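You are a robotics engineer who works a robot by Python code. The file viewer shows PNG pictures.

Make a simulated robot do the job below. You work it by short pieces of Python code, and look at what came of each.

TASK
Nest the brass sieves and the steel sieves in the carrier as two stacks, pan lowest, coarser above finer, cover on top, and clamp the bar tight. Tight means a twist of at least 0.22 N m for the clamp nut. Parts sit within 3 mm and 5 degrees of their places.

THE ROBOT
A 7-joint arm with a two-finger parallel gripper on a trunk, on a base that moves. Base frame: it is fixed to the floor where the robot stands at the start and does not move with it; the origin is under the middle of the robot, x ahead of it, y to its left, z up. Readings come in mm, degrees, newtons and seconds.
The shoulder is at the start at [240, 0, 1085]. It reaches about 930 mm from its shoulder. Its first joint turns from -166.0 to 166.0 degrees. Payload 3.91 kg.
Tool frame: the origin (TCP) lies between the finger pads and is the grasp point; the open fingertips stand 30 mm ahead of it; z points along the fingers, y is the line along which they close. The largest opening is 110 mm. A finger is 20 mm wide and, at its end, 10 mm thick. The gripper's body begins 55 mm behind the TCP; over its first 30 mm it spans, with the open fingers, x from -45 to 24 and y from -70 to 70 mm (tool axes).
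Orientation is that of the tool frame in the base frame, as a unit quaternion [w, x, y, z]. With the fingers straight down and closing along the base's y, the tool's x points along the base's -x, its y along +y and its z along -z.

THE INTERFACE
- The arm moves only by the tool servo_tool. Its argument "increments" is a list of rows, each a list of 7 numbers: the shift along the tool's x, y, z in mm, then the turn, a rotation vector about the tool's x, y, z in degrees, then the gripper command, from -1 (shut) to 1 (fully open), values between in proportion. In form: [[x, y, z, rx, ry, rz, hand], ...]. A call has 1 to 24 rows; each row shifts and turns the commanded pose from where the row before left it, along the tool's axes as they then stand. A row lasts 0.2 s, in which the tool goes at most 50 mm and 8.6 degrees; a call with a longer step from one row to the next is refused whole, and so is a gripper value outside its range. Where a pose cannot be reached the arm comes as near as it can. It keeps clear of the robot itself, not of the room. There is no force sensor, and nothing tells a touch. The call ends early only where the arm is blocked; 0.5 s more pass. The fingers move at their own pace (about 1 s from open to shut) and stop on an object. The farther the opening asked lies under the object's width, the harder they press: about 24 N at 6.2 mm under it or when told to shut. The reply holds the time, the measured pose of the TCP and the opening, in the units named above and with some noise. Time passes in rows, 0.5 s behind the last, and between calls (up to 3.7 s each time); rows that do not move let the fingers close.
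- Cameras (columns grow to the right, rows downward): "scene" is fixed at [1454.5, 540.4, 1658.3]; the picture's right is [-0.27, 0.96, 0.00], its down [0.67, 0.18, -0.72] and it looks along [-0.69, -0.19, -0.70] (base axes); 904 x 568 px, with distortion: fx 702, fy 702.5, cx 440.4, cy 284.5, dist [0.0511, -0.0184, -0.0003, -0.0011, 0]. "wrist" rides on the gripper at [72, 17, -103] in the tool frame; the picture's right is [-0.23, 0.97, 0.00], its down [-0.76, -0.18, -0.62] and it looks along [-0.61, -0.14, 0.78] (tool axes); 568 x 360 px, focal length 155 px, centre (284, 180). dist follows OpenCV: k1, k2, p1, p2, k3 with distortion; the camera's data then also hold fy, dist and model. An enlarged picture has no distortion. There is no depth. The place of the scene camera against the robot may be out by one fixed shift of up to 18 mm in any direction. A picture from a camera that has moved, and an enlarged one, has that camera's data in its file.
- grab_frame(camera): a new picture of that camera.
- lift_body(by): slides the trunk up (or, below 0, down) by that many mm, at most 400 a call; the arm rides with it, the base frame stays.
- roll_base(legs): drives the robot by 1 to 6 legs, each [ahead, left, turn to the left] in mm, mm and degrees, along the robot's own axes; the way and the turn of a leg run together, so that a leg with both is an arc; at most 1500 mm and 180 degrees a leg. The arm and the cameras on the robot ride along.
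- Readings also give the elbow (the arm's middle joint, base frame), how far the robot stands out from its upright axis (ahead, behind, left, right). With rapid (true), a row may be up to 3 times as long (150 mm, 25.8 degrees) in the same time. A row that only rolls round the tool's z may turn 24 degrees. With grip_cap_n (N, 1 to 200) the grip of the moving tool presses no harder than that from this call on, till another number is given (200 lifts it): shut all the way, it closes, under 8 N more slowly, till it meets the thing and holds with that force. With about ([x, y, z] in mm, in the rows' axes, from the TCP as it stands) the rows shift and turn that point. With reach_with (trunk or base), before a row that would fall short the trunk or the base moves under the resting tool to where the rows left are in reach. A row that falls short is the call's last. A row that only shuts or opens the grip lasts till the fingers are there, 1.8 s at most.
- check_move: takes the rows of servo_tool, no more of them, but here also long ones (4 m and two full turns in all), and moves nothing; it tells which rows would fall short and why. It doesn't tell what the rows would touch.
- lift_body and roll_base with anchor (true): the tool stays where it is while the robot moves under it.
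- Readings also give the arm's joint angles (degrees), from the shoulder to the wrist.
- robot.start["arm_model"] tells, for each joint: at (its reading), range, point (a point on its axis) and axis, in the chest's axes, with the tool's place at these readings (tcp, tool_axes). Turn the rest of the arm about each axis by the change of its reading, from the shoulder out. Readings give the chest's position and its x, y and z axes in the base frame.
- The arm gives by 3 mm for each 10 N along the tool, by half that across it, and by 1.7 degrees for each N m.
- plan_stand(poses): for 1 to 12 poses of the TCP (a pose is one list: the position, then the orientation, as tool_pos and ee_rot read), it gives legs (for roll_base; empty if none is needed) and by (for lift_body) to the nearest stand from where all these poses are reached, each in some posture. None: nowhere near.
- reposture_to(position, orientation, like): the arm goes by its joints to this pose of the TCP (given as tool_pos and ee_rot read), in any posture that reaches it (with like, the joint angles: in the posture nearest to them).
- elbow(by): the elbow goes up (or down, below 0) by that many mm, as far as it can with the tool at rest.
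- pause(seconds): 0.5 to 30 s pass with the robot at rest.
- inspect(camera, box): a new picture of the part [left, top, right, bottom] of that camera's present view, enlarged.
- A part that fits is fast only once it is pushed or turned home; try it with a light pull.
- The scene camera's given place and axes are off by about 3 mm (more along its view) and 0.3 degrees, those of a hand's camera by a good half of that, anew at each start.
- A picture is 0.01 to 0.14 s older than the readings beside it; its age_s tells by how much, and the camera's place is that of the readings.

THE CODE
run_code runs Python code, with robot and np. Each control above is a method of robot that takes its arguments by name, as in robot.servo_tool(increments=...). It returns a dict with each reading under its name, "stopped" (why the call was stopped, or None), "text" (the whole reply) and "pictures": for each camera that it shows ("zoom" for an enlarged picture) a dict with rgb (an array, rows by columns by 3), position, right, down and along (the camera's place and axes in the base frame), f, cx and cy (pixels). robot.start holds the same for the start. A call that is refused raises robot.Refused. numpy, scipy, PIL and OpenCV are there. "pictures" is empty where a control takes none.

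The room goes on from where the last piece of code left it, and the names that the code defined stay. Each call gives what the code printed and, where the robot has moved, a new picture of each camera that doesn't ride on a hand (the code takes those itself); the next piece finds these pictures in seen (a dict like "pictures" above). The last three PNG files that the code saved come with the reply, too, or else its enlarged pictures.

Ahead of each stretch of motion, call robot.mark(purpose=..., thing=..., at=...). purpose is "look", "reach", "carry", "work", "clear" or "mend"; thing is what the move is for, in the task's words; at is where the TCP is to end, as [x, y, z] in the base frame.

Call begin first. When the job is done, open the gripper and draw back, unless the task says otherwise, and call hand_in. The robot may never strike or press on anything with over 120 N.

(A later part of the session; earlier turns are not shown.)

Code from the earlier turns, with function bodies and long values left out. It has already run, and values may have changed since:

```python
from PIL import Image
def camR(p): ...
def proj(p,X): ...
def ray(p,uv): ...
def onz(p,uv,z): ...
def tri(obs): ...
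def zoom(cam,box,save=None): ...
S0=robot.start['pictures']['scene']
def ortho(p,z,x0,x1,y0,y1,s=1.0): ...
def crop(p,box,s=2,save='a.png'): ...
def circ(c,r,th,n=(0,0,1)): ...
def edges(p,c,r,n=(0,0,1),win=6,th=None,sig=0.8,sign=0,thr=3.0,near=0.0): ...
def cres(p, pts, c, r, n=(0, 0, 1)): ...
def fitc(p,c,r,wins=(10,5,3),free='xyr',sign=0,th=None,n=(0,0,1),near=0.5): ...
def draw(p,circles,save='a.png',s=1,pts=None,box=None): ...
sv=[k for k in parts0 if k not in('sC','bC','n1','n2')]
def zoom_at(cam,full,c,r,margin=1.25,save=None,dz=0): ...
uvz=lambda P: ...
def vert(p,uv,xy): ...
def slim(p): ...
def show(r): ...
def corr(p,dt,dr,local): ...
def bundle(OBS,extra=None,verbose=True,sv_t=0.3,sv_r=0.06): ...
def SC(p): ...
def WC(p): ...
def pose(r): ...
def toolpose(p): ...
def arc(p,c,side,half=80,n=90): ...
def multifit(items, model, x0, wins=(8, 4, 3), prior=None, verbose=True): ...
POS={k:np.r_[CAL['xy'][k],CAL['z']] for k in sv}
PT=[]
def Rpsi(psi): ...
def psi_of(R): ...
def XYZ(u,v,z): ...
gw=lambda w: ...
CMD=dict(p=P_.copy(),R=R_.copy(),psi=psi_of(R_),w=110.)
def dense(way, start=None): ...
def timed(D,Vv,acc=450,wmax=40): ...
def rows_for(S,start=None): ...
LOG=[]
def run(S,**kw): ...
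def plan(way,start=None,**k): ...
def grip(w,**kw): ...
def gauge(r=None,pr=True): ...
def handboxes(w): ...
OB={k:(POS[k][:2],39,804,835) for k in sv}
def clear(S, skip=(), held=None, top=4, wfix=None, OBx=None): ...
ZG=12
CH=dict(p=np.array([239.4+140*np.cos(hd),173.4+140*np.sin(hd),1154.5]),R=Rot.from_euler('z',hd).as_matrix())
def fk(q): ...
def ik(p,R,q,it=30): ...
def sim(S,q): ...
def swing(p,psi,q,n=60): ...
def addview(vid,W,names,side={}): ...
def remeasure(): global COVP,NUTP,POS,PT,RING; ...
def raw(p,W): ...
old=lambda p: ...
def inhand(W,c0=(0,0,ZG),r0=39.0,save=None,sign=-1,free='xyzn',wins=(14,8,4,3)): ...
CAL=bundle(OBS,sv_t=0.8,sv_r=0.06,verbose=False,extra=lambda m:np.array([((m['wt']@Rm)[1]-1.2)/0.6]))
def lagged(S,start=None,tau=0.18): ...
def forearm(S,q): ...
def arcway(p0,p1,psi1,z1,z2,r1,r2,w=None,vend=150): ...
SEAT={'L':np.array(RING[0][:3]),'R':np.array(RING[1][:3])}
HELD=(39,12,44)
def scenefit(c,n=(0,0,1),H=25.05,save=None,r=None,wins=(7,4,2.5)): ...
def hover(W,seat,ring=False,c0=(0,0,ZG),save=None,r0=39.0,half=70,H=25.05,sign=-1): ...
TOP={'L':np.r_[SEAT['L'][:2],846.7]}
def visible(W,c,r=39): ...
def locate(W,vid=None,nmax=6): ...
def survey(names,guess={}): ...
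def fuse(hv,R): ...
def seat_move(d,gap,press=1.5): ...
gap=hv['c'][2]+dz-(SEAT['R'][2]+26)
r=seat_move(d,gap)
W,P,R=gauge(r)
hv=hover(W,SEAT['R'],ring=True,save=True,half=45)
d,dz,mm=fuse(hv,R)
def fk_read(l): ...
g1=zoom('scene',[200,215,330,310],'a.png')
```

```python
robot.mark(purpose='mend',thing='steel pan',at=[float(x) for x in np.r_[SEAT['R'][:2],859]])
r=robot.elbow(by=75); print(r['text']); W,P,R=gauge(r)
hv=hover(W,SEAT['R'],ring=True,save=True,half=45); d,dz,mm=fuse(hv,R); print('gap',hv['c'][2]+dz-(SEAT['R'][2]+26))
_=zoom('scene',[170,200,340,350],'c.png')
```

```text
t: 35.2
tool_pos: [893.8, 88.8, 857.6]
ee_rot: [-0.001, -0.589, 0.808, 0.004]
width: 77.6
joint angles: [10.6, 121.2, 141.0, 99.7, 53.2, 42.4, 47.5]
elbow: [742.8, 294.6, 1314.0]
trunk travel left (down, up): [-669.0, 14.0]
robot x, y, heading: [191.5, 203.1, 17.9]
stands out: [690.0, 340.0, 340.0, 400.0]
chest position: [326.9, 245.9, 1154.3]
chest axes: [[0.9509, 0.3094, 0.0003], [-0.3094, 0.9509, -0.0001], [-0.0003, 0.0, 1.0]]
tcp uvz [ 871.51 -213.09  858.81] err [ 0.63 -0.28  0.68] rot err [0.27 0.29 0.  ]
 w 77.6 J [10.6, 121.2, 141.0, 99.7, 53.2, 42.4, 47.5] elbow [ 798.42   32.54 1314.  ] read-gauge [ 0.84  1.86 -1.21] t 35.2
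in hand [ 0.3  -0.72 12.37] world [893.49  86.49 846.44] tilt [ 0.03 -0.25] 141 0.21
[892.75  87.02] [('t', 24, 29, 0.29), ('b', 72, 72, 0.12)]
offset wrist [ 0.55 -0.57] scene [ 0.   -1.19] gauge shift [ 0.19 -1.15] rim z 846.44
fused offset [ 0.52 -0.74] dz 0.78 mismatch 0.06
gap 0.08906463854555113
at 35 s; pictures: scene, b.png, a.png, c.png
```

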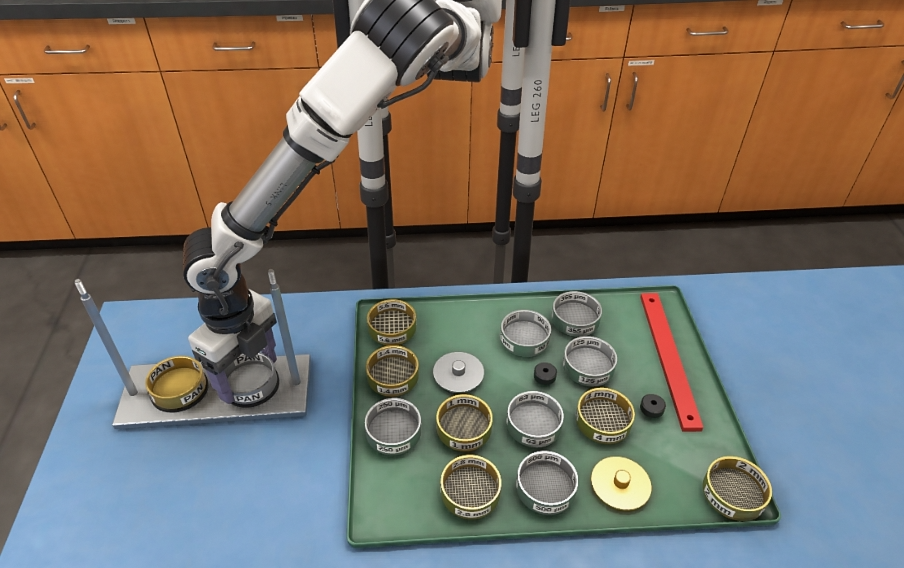

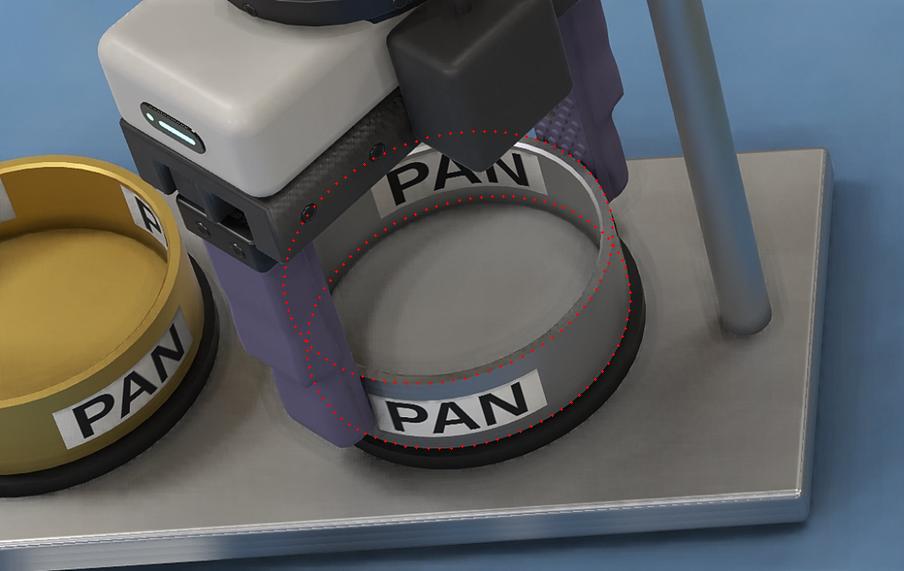

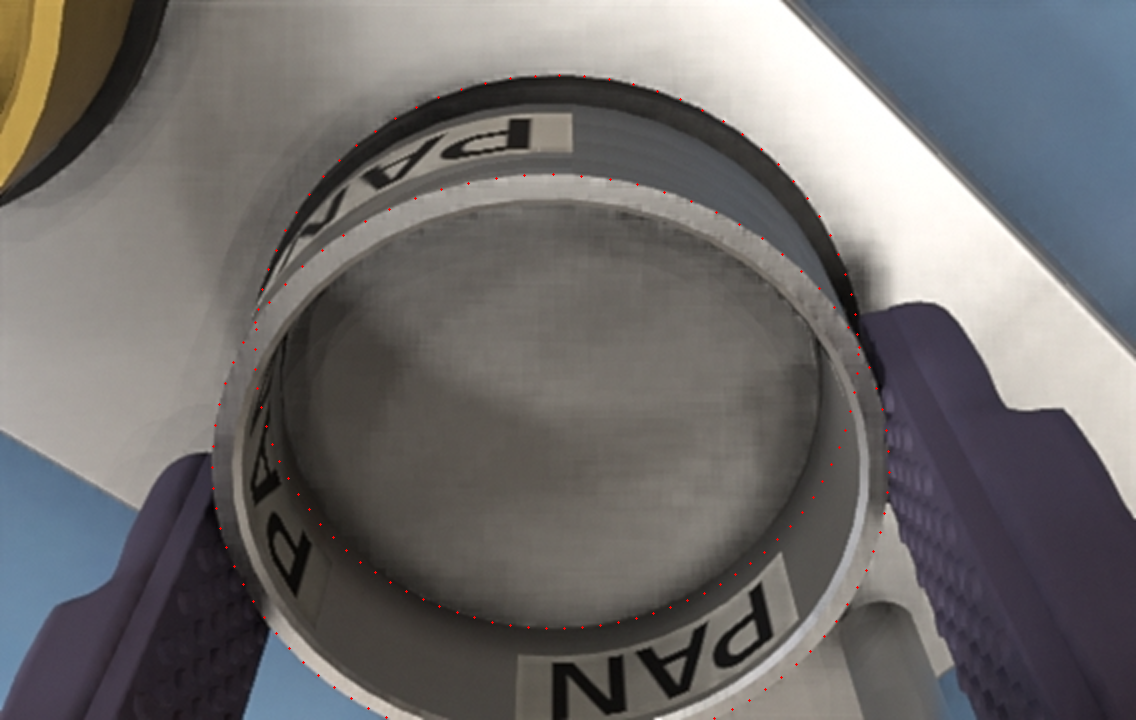

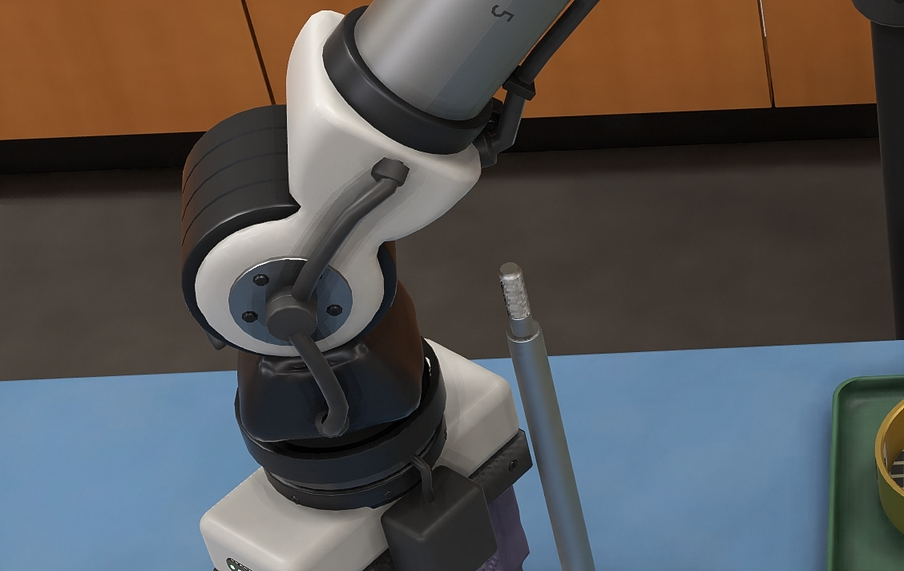

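```python
def forearm(S,q,drop=0):
    best=(1e9,)
    for s in S:
        q,e=ik(s[:3],Rpsi(s[3]),q); _,_,pts,axs=fk(q); d=-axs[4]; w=pts[5]
        for X in PT:
            for t,rad in [(0,42),(30,51),(45,52),(60,52),(75,52)]+[(t,44) for t in range(95,240,15)]+[(t,60) for t in range(240,380,25)]:
                y=w+d*t; dd=np.hypot(np.linalg.norm(y[:2]-X[:2]),max(y[2]-X[2],0))-rad-4
                if dd<best[0]: best=(round(float(dd),1),t,uvz(s[:3])[0].round().tolist(),round(pts[3][2]))
    print('forearm',best,'end J',q.round(),'e',round(e,4)); return best[0],q
forearm([np.r_[XYZ(871.8,-213.1,862.5),53,68]],np.array([-2.5,107.3,119.8,99.8,75.5,58.8,37.1]))
def lastq(): return np.array(LOG[-1]['joint angles'])
def feasible(S):
    S2=S if len(S)<=24 else S[np.unique(np.linspace(0,len(S)-1,24).round().astype(int))]
    ck=robot.check_move(increments=rows_for(S2))['text']
    if 'every row' not in ck: print(ck)
    return 'every row' in ck
def mark(p,t,at): robot.mark(purpose=p,thing=t,at=[float(x) for x in at])
NAME={k:('brass ' if k[0]=='b' else 'steel ')+(k[1:]+(' mm sieve' if k[0]=='b' else ' um sieve')) for k in sv}
NAME.update(bPAN='brass pan',sPAN='steel pan',bC='brass cover',sC='steel cover',n1='clamp nut',n2='clamp nut')
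ZAPEX=1112
def reach_plan(tgt,psi,w,zup=ZAPEX):
    p0=CMD['p'].copy(); dv=uvz(tgt)[0,1]
    z2=float(np.clip(1095-(dv+20)*0.35,tgt[2]+90,1095))
    return plan([dict(p=np.r_[p0[:2],zup+8],r=min(55,zup-p0[2]-5)),dict(p=np.r_[tgt[:2],z2],psi=psi,w=w,r=min(130,z2-tgt[2]-25)),dict(p=tgt,v=170)])
def check_top(side):
    c=TOP[side]; ps=SC(zoom_at('scene',S0,c,42,1.3,dz=-30)); g=fitc(ps,c,CAL['r'],wins=(8,4,3),sign=-1,free='xyn')
    print('top',side,uvz(g['c'])[0],'off ring',g['c'][:2]-SEAT[side][:2],'tilt',np.degrees(g['n'][:2]),g['N'],round(g['rms'],2)); return g,ps
def release(thing,w=94):
    mark('clear',thing,np.r_[CMD['p'][:2],ZAPEX]); return grip(w)
def reach(k,tgt,psi=45,w=96,skip=(),minc=12,minf=12):
    S=reach_plan(tgt+[0,0,35],psi,w); cl=clear(lagged(S),skip=skip); fa,q=forearm(S,lastq())
    assert cl>minc and fa>minf and feasible(S),'not run'
    mark('reach',NAME[k],tgt); r=run(S); W,P,R=gauge(r); return r,W,P,R
TOP['R']=np.r_[SEAT['R'][:2],847.0]; TOP['L'][2]=847.0
OB['stackR']=(SEAT['R'][:2],39,815,847)
r=release('steel pan'); print(r['elbow'])
r,W,P,R=reach('b1',POS['b1']+[0,0,ZG],skip=('stackR',),minf=5)
f,h=inhand(W,(0,0,ZG+35),save='a.png')
g,ps=check_top('R'); draw(ps,[(g['c'],CAL['r'])],'b.png',1); g,ps=check_top('L')
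```

```text
forearm (0.0, 45, [872.0, -213.0, 862.0], 1246) end J [ -3. 108. 120. 100.  75.  59.  37.] e 0.0
[742.6, 295.5, 1314.7]
clear [(('post1', 'box'), 17.4, [871.0, -213.0, 859.0]), (('post1', 'wrist'), 18.4, [871.0, -213.0, 859.0]), (('b1', 'tip+'), 19.7, [966.0, 97.0, 884.0]), (('b1', 'tip-'), 19.7, [966.0, 97.0, 884.0])]
forearm (14.7, 30, [871.0, -213.0, 867.0], 1323) end J [-48. 104. 111. 108.  82.  66.  78.] e 0.0
tcp uvz [966.23  96.57 882.38] err [ 0.69 -0.64 -1.15] rot err [0.19 0.14 0.27]
 w 96.5 J [-51.3, 91.4, 100.7, 107.5, 91.9, 79.6, 77.2] elbow [ 744.86  378.8  1153.7 ] read-gauge [ 0.39  1.6  -0.48] t 40.0
in hand [ 0.37 -0.59 45.98] world [880.27 410.07 836.4 ] tilt [-0.1  0.1] 180 0.12
top R [ 871.98 -212.51  847.  ] off ring [ 0.46 -0.57] tilt [ 0.05 -0.04] 178 0.16
top L [ 872.43 -316.15  847.  ] off ring [-0.2  -0.59] tilt [ 0.02 -0.01] 134 0.16
at 40 s; pictures: scene, a.png, b.png
```

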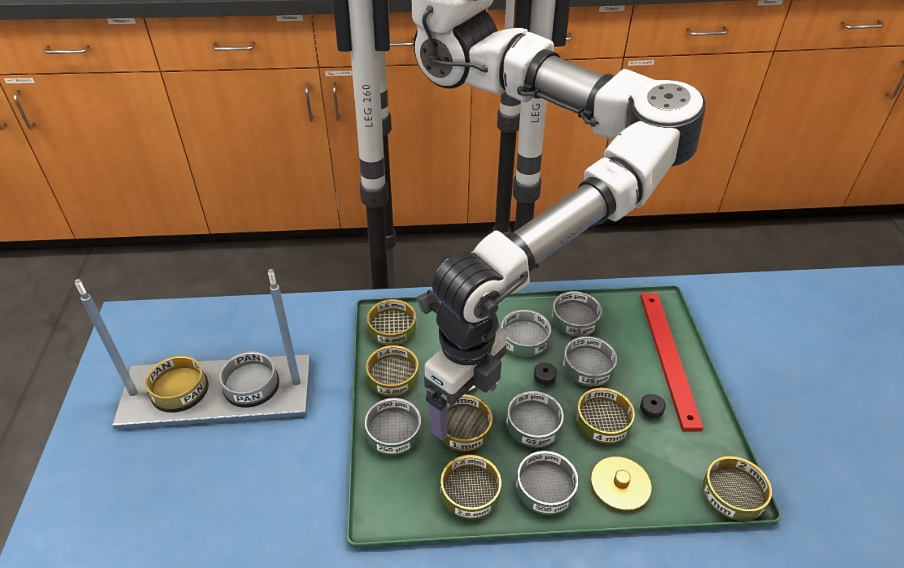

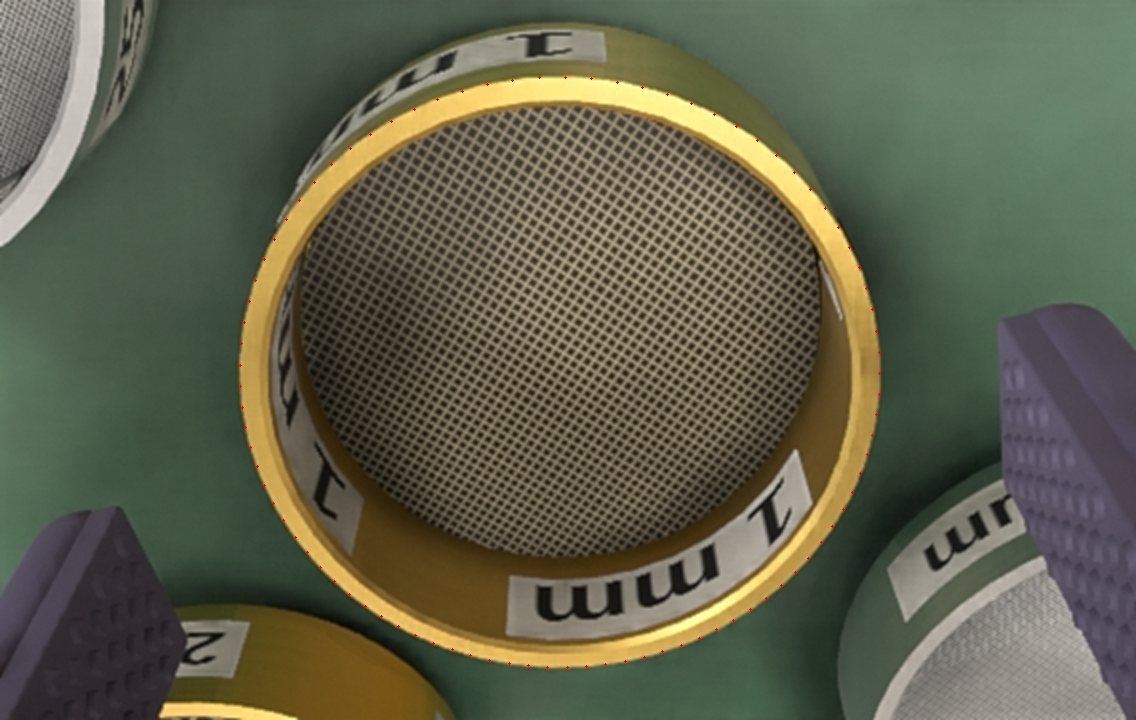

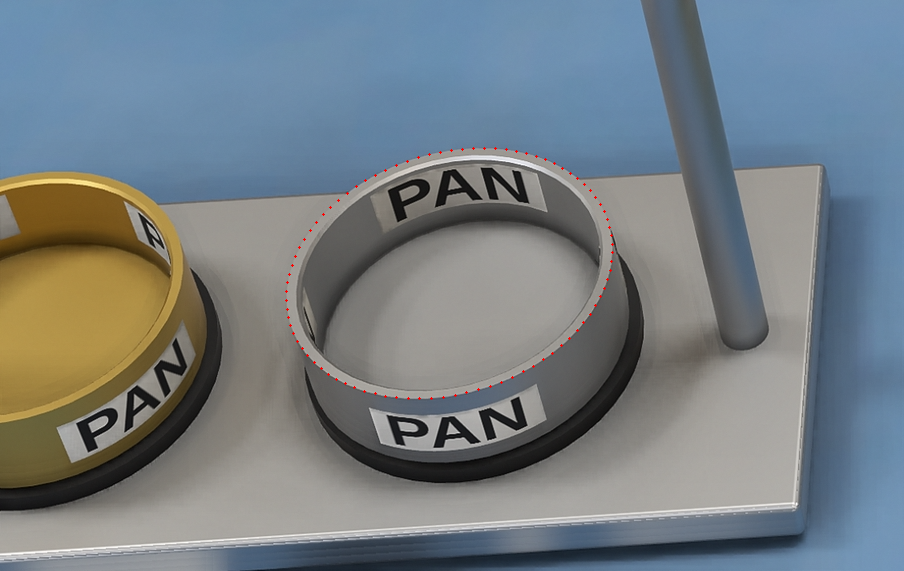

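```python
Y0=-0.73
def grasp(k,h,R,depth=ZG,wclose=68):
    assert abs(h[0])<15 and abs(h[1])<15
    d=R@np.array([h[0],h[1]-Y0,0.]); d[2]=0; p=CMD['p']+d+[0,0,-(h[2]-depth)]
    S=plan([dict(p=CMD['p']+d+[0,0,-8],v=90,r=6),dict(p=p,v=90)]); r=run(S)
    W,P,R=gauge(pr=False); f,h=inhand(W,(0,Y0,depth))
    assert f['N']>100 and abs(h[0])<3 and abs(h[1]-Y0)<4,'part not between the fingers'
    r=grip(wclose); W,P,R=gauge(r); f,h=inhand(W,(0,Y0,depth))
    assert 75<r['width']<79.5
    del OB[k]; return r,h
def carry_plan(tgt,psi,side,held_dn=44):
    p0=CMD['p'].copy(); dv=uvz(p0)[0,1]; zt=1043+held_dn+(55 if side=='R' else 40)
    z1=float(np.clip(zt-15-(dv+20)*0.35,p0[2]+130,zt-15))
    return plan([dict(p=p0+[0,0,40],v=110,r=10),dict(p=np.r_[p0[:2],z1],r=min(130,z1-p0[2]-50)),dict(p=np.r_[tgt[:2],zt],psi=psi,r=min(45 if side=='R' else 70,zt-tgt[2]-25)),dict(p=tgt,v=160)])
HB={'L':np.zeros(3),'R':np.zeros(3)}
def carry(k,side,h,hov=11,psi=None,minf=12,minc=8):
    psi=psi or (55 if side=='L' else 53)
    o=Rpsi(psi)@np.array([h[0],h[1]-Y0,0]); tgt=TOP[side]+[0,0,25+h[2]+hov]-o-HB[side]
    S=carry_plan(tgt,psi,side); cl=clear(lagged(S),held=HELD,skip=('stack'+side,)); fa,q=forearm(S,lastq())
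    assert cl>minc and fa>minf and feasible(S),'not run'
    mark('carry',NAME[k],tgt-[0,0,hov]); r=run(S); W,P,R=gauge(r); return r,W,P,R
def measure(side,W,R,h,half=55,save=True):
    hv=hover(W,TOP[side],c0=h,save=save,half=half); d,dz,mm=fuse(hv,R); gap=hv['c'][2]+dz-(TOP[side][2]+25); print('gap',round(gap,2))
    return d,gap,mm,hv
for s_ in 'LR': TOP[s_]=check_top(s_)[0]['c']
r,h=grasp('b1',h,R)
r,W,P,R=carry('b1','L',h)
d,gap,mm,hv=measure('L',W,R,h)
```

```text
top L [ 872.43 -316.15  847.  ] off ring [-0.2  -0.59] tilt [ 0.03 -0.01] 135 0.18
top R [ 871.98 -212.51  847.  ] off ring [ 0.46 -0.57] tilt [ 0.05 -0.03] 178 0.15
in hand [ 0.11 -0.36 13.43] world [880.12 411.53 834.89] tilt [-0.09  0.14] 180 0.14
tcp uvz [966.46  97.5  848.54] err [ 0.88  0.58 -1.01] rot err [0.12 0.1  0.24]
 w 77.4 J [-50.7, 89.1, 103.9, 106.2, 94.9, 77.2, 77.2] elbow [ 751.07  371.12 1138.2 ] read-gauge [0.68 0.55 0.66] t 41.8
in hand [ 0.11 -0.75 12.92] world [880.53 411.06 835.62] tilt [-0.1   0.05] 175 0.18
clear [(('post1', 'held'), 15.6, [913.0, -138.0, 1103.0]), (('post0', 'wrist'), 16.7, [872.0, -316.0, 918.0]), (('post0', 'held'), 19.7, [872.0, -316.0, 1026.0]), (('post0', 'body'), 20.2, [872.0, -316.0, 978.0])]
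forearm (41.2, 0, [872.0, -316.0, 896.0], 1181) end J [  7.  96. 105.  83.  82.  76.  35.] e 0.0
tcp uvz [ 872.27 -314.97  896.84] err [-0.55  0.95  0.92] rot err [-0.1  -0.06  0.11]
 w 77.3 J [7.0, 95.8, 104.1, 83.7, 82.6, 76.6, 34.5] elbow [ 835.05   39.1  1178.5 ] read-gauge [ 0.95 -1.23 -0.34] t 46.6
in hand [ 0.05 -0.75 12.98] world [928.08  -9.24 883.86] tilt [-0.15  0.26] 151 0.23
[928.24 -10.69] [('t', 79, 88, 0.28)]
[926.73  -9.76] [('t', 61, 65, 0.12), ('b', 69, 76, 0.18)]
offset wrist [-0.16  1.45] scene [-1.16  0.27] gauge shift [ 0.35 -0.66] rim z 883.86
fused offset [-0.25  1.2 ] dz 1.33 mismatch 0.04
gap 13.18
at 47 s; pictures: scene, b.png, a.png
```

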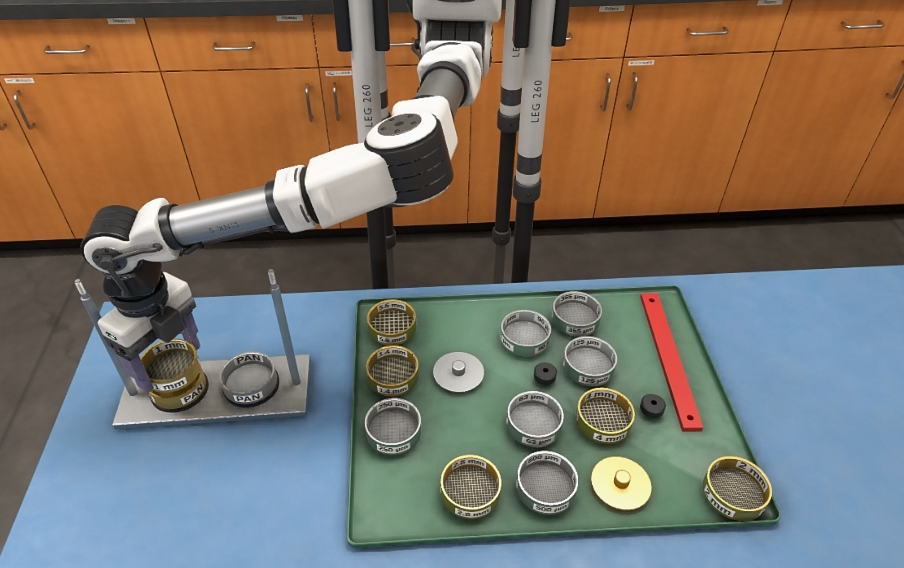

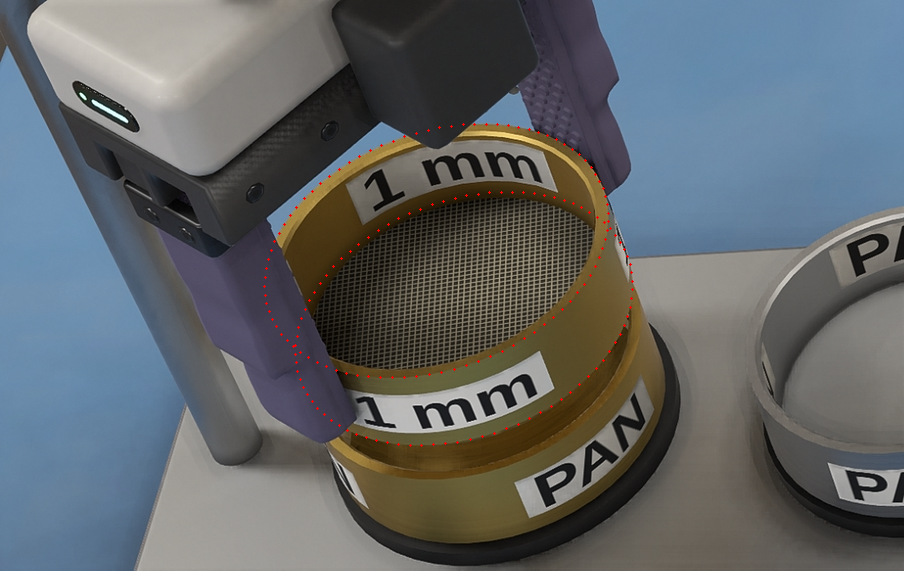

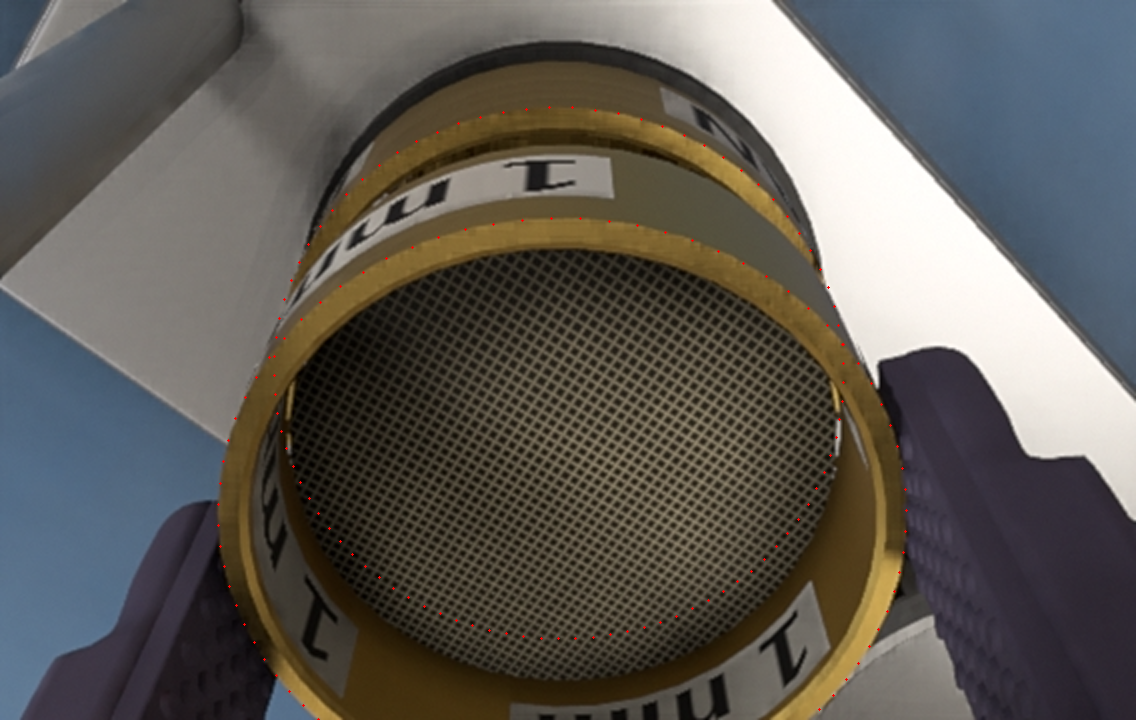

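```python
def aim(side,d):
    e=SEAT[side][:2]-TOP[side][:2]; n=np.linalg.norm(e); return d-(e*min(1,0.3/max(n,1e-6)))
def seat_move(d,gap,press=1.5):
    p=CMD['p'].copy()
    zs=[(0.7,min(1.5,gap*0.1)),(1,max(gap-8.5,1.6)),(1,max(gap-5.5,2)),(1,gap-2),(1,gap+press)]
    return run(np.array([np.r_[p+np.r_[-d*f_,-z_],CMD['psi'],CMD['w']] for f_,z_ in zs]))
def seated(side,h,save='b.png'):
    W,P,R=gauge(LOG[-1]); f,h2=inhand(W,h); c=f['c']; exp=TOP[side]+[0,0,25]
    x=scenefit(np.r_[exp[:2],exp[2]],f['n'],save=save,wins=(6,3,2.5))
    print('rim z by wrist - expected',round(c[2]-exp[2],2),' scene xy - expected',x-exp[:2],'chest tilt',LOG[-1]['chest axes'][2])
    return c[2]-exp[2],x-exp[:2],np.degrees(np.hypot(*f['n'][:2]))
r=seat_move(aim('L',d),gap); ez,exy,tl=seated('L',h)
```

```text
tcp uvz [ 872.25 -316.86  885.06] err [-0.29  0.07  3.83] rot err [0.11 0.1  0.01]
 w 77.3 J [7.8, 94.6, 104.9, 82.4, 83.1, 76.1, 35.0] elbow [ 838.53   30.89 1172.7 ] read-gauge [ 1.34  0.16 -1.16] t 47.9
in hand [ 0.04 -0.74 13.  ] world [928.64 -10.98 872.06] tilt [0.   0.03] 155 0.21
[929.  -10.4] [('t', 60, 63, 0.14), ('b', 30, 42, 0.6)]
rim z by wrist - expected 0.06  scene xy - expected [ 1.11 -0.38] chest tilt [-0.0007, 0.0003, 1.0]
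at 48 s; pictures: scene, b.png
```

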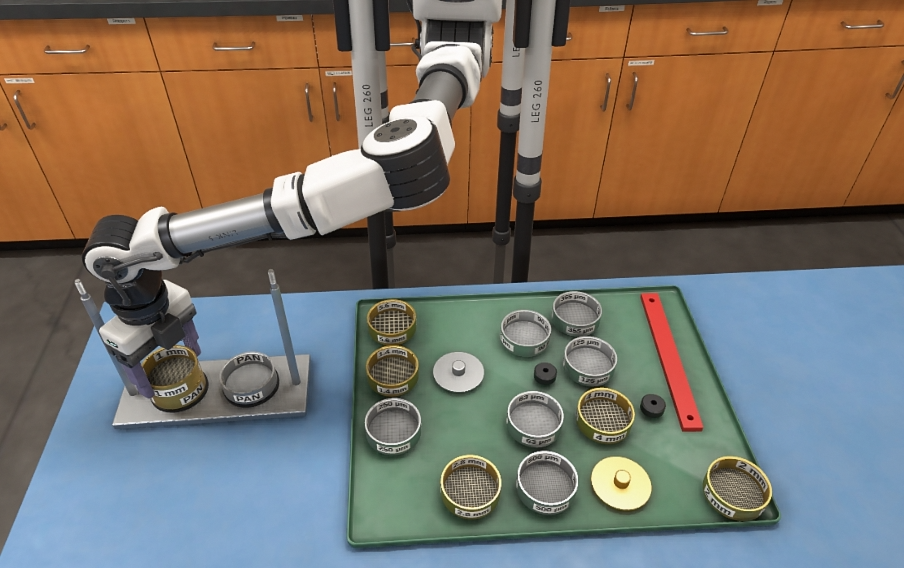

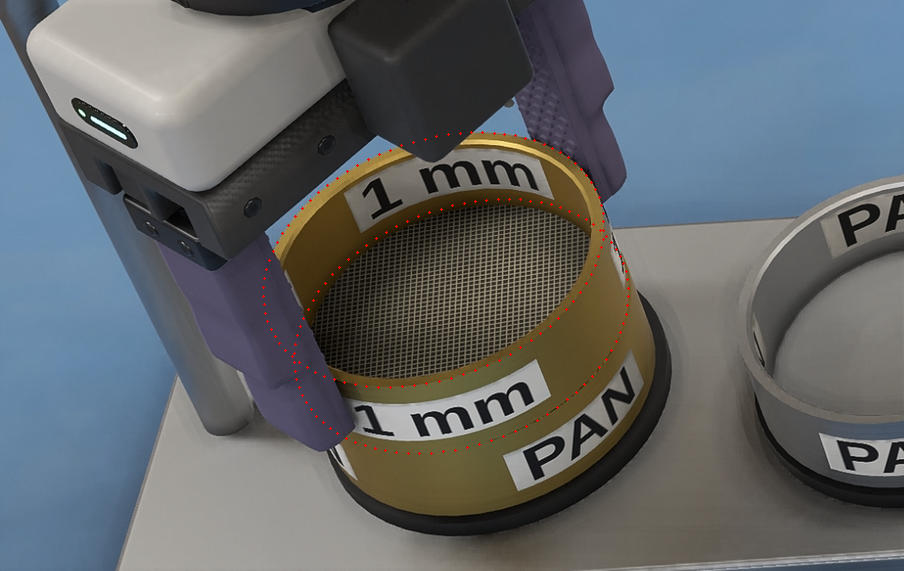

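```python
def next_pick(prev,side,k,psi=45,depth=ZG,minf=12):
    TOP[side]=TOP[side]+[0,0,25]; OB['stack'+side]=(SEAT[side][:2],39,815,TOP[side][2])
    release(NAME[prev])
    r,W,P,R=reach(k,POS[k]+[0,0,depth],psi=psi,skip=('stack'+side,),minf=minf)
    g,ps=check_top(side); assert g['N']>100 and np.degrees(np.hypot(*g['n'][:2]))<0.8 and np.linalg.norm(g['c'][:2]-SEAT[side][:2])<2.5,'stack top off'
    TOP[side]=g['c']
    f,h=inhand(W,(0,Y0,depth+35),save='c.png'); assert f['N']>130,'part moved?'
    return grasp(k,h,R,depth)
r,h=next_pick('b1','L','s63',depth=15)
r,W,P,R=carry('s63','R',h,hov=13)
r=robot.elbow(by=90); LOG.append({k:v for k,v in r.items() if k!='pictures'}); W,P,R=gauge(r)
d,gap,mm,hv=measure('R',W,R,h)
forearm([np.r_[P-[0,0,gap],53,68]],lastq())
```

```text
clear [(('post0', 'wrist'), 15.8, [872.0, -317.0, 882.0]), (('post1', 'tip+'), 17.5, [901.0, -160.0, 1088.0]), (('post0', 'body'), 19.4, [872.0, -317.0, 882.0]), (('s63', 'tip+'), 22.4, [966.0, 197.0, 887.0])]
forearm (36.7, 0, [872.0, -317.0, 890.0], 1177) end J [-63.  91. 100. 106.  92.  80.  90.] e 0.0
tcp uvz [967.14 196.98 885.91] err [ 0.85 -0.15 -0.62] rot err [-0.24  0.18 -0.18]
 w 95.2 J [-62.7, 90.7, 99.6, 106.1, 91.7, 80.8, 90.3] elbow [ 693.63  421.32 1151.6 ] read-gauge [ 1.12 -0.96 -0.01] t 53.3
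top L [ 873.3  -316.75  872.  ] off ring [ 0.82 -0.88] tilt [ 0.03 -0.02] 157 0.17
in hand [-0.35  0.44 49.85] world [847.28 505.85 836.06] tilt [-0.19  0.14] 180 0.12
in hand [ 0.17 -1.97 15.49] world [847.41 504.7  835.74] tilt [-0.09  0.13] 180 0.14
tcp uvz [965.71 197.57 852.82] err [ 0.2  -0.88  1.14] rot err [-0.1   0.23 -0.01]
 w 77.1 J [-62.5, 88.4, 102.8, 105.2, 94.9, 78.2, 90.4] elbow [ 695.13  419.53 1133.5 ] read-gauge [-0.44  1.75 -0.82] t 55.3
in hand [-0.24 -0.74 15.57] world [846.85 505.52 837.25] tilt [-0.13  0.05] 172 0.19
clear [(('post1', 'held'), 15.7, [873.0, -207.0, 1087.0]), (('post1', 'box'), 17.8, [872.0, -213.0, 981.0]), (('post1', 'wrist'), 18.5, [872.0, -213.0, 916.0]), (('post1', 'body'), 20.3, [872.0, -213.0, 981.0])]
forearm (23.2, 45, [872.0, -213.0, 901.0], 1203) end J [ -9.  99. 105. 101.  84.  74.  35.] e 0.0
tcp uvz [ 870.94 -212.82  901.19] err [-0.79 -0.41  0.62] rot err [ 0.05 -0.04 -0.06]
 w 77.1 J [-9.5, 96.5, 102.4, 101.4, 86.0, 76.6, 35.0] elbow [ 850.63  136.84 1187.5 ] read-gauge [1.06 1.2  0.21] t 60.3
tcp uvz [ 870.93 -212.79  902.23] err [-0.81 -0.38  1.66] rot err [-0.04 -0.24 -0.08]
 w 77.1 J [-3.9, 111.6, 116.9, 101.5, 71.7, 60.9, 38.2] elbow [ 833.24  105.64 1273.4 ] read-gauge [-0.22  0.17 -0.43] t 61.4
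in hand [-0.32 -0.76 15.71] world [893.21  87.08 886.52] tilt [-0.49 -0.09] 153 0.22
[893.27  87.27] [('t', 82, 88, 0.33)]
[892.83  87.11] [('t', 44, 60, 0.24), ('b', 71, 76, 0.28)]
offset wrist [-0.07 -0.19] scene [-0.38 -0.52] gauge shift [ 0.06 -0.37] rim z 886.52
fused offset [-0.09 -0.27] dz 0.42 mismatch 0.02
gap 14.94
forearm (21.3, 45, [871.0, -213.0, 887.0], 1263) end J [ -3. 110. 118. 101.  73.  60.  38.] e 0.0
at 61 s; pictures: scene, c.png, b.png, a.png
```

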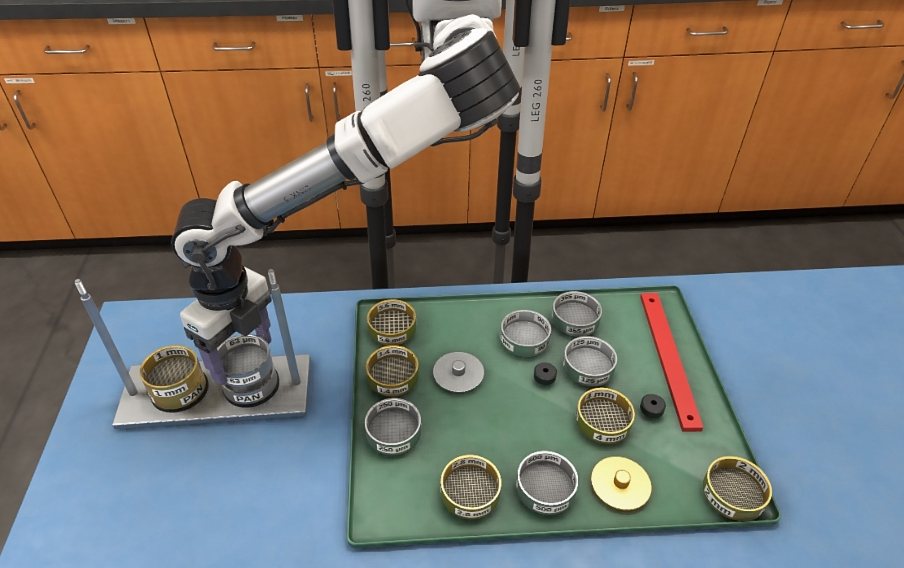

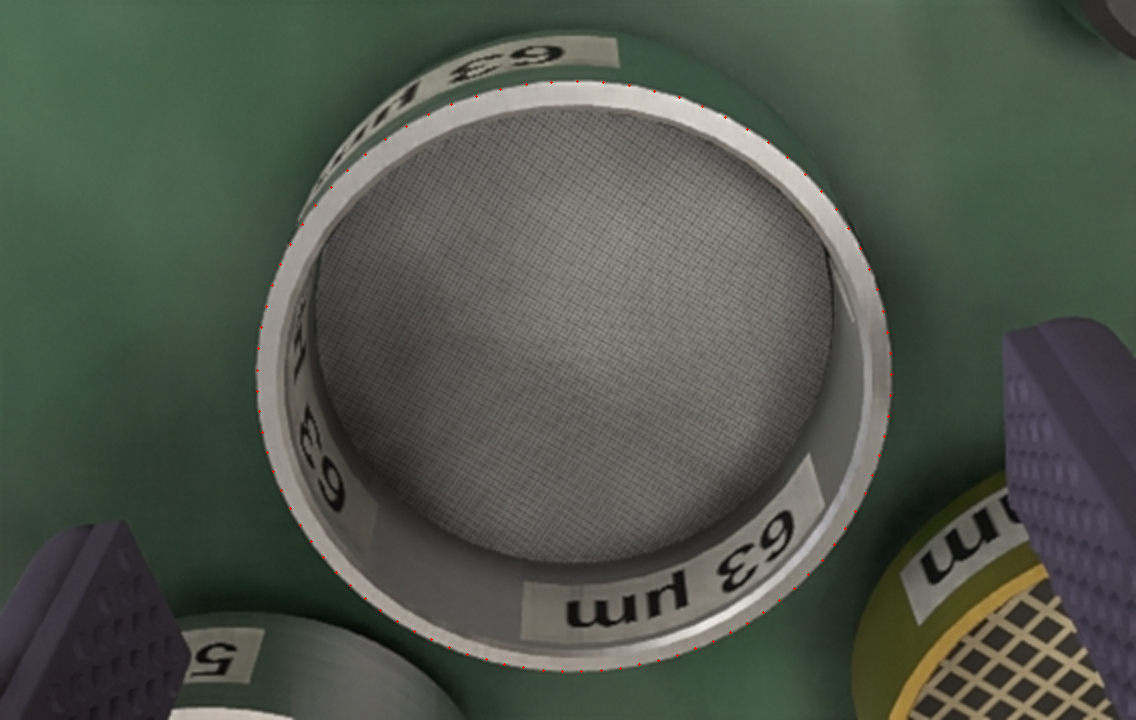

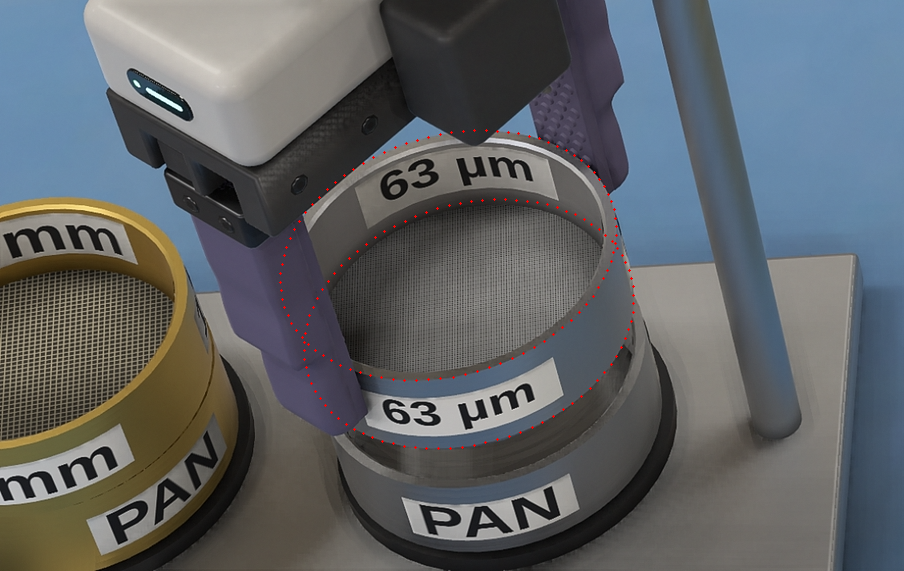

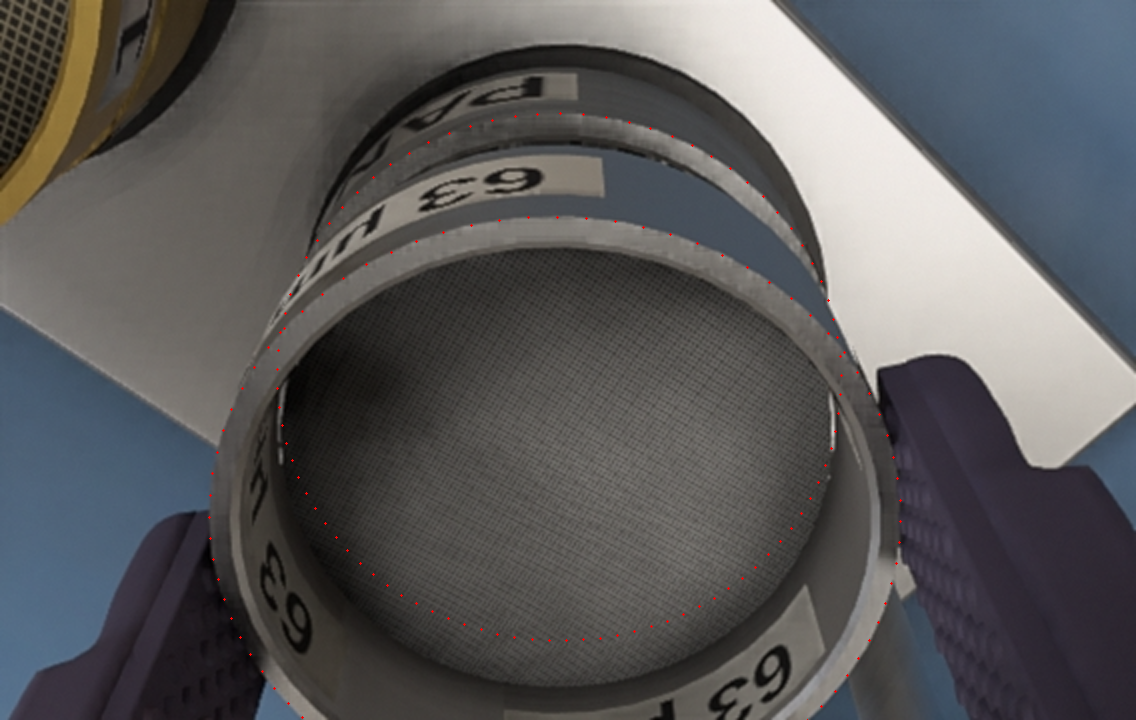

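```python
DRIFT=np.array([0.5,-0.3])
r=seat_move(aim('R',d)+DRIFT,gap,press=0.8); ez,exy,tl=seated('R',h)
```

```text
tcp uvz [ 871.5  -212.46  887.57] err [ 0.22 -0.7   2.74] rot err [-0.01  0.04 -0.02]
 w 77.1 J [-4.8, 108.1, 115.5, 101.0, 75.1, 62.6, 37.3] elbow [ 837.68  110.44 1251.7 ] read-gauge [ 1.06  1.08 -0.77] t 62.8
in hand [-0.34 -0.77 15.7 ] world [893.57  87.61 871.87] tilt [-0.16 -0.02] 140 0.22
[893.56  88.78] [('t', 38, 45, 0.23), ('b', 15, 19, 0.2)]
rim z by wrist - expected -0.13  scene xy - expected [0.34 1.14] chest tilt [-0.0004, 0.0001, 1.0]
at 63 s; pictures: scene, b.png
```

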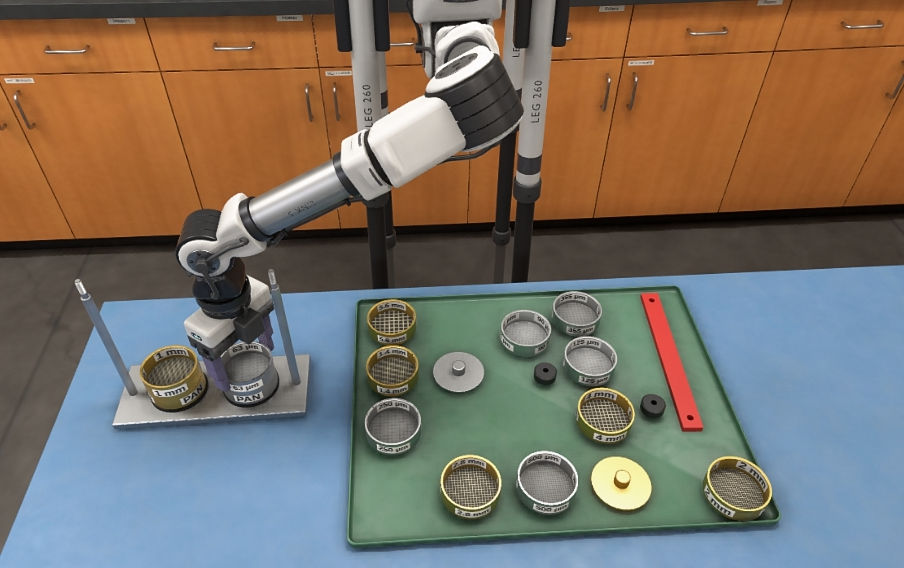

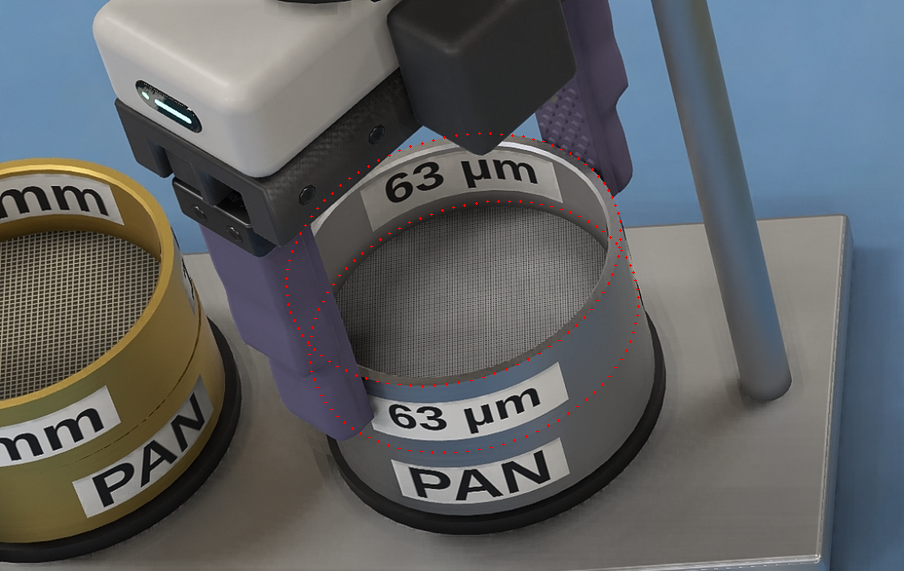

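```python
DRIFT=np.array([0.4,0.0])
def cycle(prev,pside,k,side,psi=45):
    global r,h,d,gap,hv
    r,h=next_pick(prev,pside,k,psi=psi)
    r,W,P,R=carry(k,side,h,hov=11)
    d,gap,mm,hv=measure(side,W,R,h)
    assert mm<0.5 and np.linalg.norm(d)<4 and 7.5<gap<16,'check the hover'
    r=seat_move(aim(side,d)+DRIFT,gap,press=0.8); ez,exy,tl=seated(side,h)
    assert abs(ez)<1.3 and tl<0.8,'not seated'
cycle('s63','R','b1.4','L')
```

```text
clear [(('post1', 'box'), 16.9, [872.0, -212.0, 885.0]), (('post1', 'wrist'), 17.5, [872.0, -212.0, 885.0]), (('b1.4', 'tip+'), 19.7, [865.0, -2.0, 884.0]), (('b1.4', 'tip-'), 19.7, [865.0, -2.0, 884.0])]
forearm (24.5, 45, [872.0, -212.0, 893.0], 1254) end J [-39. 108. 112. 124.  86.  62.  54.] e 0.0
tcp uvz [865.1   -0.04 885.86] err [-0.74  1.7   2.32] rot err [-0.03 -0.1   0.13]
 w 95.3 J [-44.6, 91.1, 101.0, 124.0, 95.4, 80.2, 53.8] elbow [ 771.77  344.9  1152.7 ] read-gauge [-0.19  0.01 -0.66] t 67.3
top R [ 872.82 -211.52  872.  ] off ring [0.93 0.64] tilt [-0.02 -0.03] 180 0.16
in hand [ 0.52 -1.79 48.47] world [817.97 284.62 837.39] tilt [-0.16  0.08] 180 0.13
in hand [ 1.32 -0.11 11.24] world [818.03 283.98 836.34] tilt [-0.08  0.03] 180 0.16
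tcp uvz [866.68  -1.65 847.59] err [0.56 1.64 0.53] rot err [ 0.04 -0.05  0.21]
 w 77.1 J [-43.8, 88.8, 104.8, 122.4, 99.2, 78.2, 53.8] elbow [ 777.48  339.72 1128.5 ] read-gauge [ 0.88 -0.4   0.21] t 69.3
in hand [ 0.88 -0.78 11.44] world [818.86 283.77 836.15] tilt [-0.05 -0.03] 174 0.2
clear [(('post1', 'held'), 16.8, [868.0, -93.0, 1102.0]), (('post0', 'wrist'), 16.8, [874.0, -316.0, 919.0]), (('post0', 'held'), 19.8, [874.0, -316.0, 1046.0]), (('post0', 'body'), 21.0, [874.0, -316.0, 984.0])]
forearm (58.3, 0, [874.0, -316.0, 919.0], 1185) end J [  7.  96. 101.  83.  83.  80.  35.] e 0.0
tcp uvz [ 873.42 -314.9   919.87] err [-0.69  0.93  0.43] rot err [-0.07  0.25 -0.36]
 w 77.1 J [6.3, 96.4, 100.9, 83.7, 82.1, 79.9, 35.4] elbow [ 842.01   39.31 1182.9 ] read-gauge [ 1.08  0.82 -1.17] t 73.7
in hand [ 0.83 -0.77 11.5 ] world [928.88  -9.54 908.37] tilt [0.34 0.14] 157 0.21
[928.75 -11.07] [('t', 52, 68, 0.25)]
[928.88  -9.1 ] [('t', 62, 65, 0.25), ('b', 52, 73, 0.38)]
offset wrist [0.13 1.52] scene [-0.04  1.21] gauge shift [-0.17 -0.75] rim z 908.37
fused offset [0.14 1.45] dz 0.29 mismatch 0.06
gap 11.66
tcp uvz [ 873.78 -317.25  908.94] err [1.18 0.06 1.95] rot err [-0.04  0.2  -0.29]
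 w 77.1 J [6.9, 95.6, 101.6, 83.1, 82.7, 79.2, 35.3] elbow [ 838.74   38.44 1175.9 ] read-gauge [ 0.37  0.52 -1.04] t 75.0
in hand [ 0.82 -0.77 11.5 ] world [930.01 -11.63 897.44] tilt [0.31 0.09] 156 0.2
[928.9 -10.9] [('t', 26, 62, 0.68), ('b', 69, 75, 0.3)]
rim z by wrist - expected 0.44  scene xy - expected [-0.02 -0.59] chest tilt [0.0001, 0.0, 1.0]
at 75 s; pictures: scene, c.png, a.png, b.png
```

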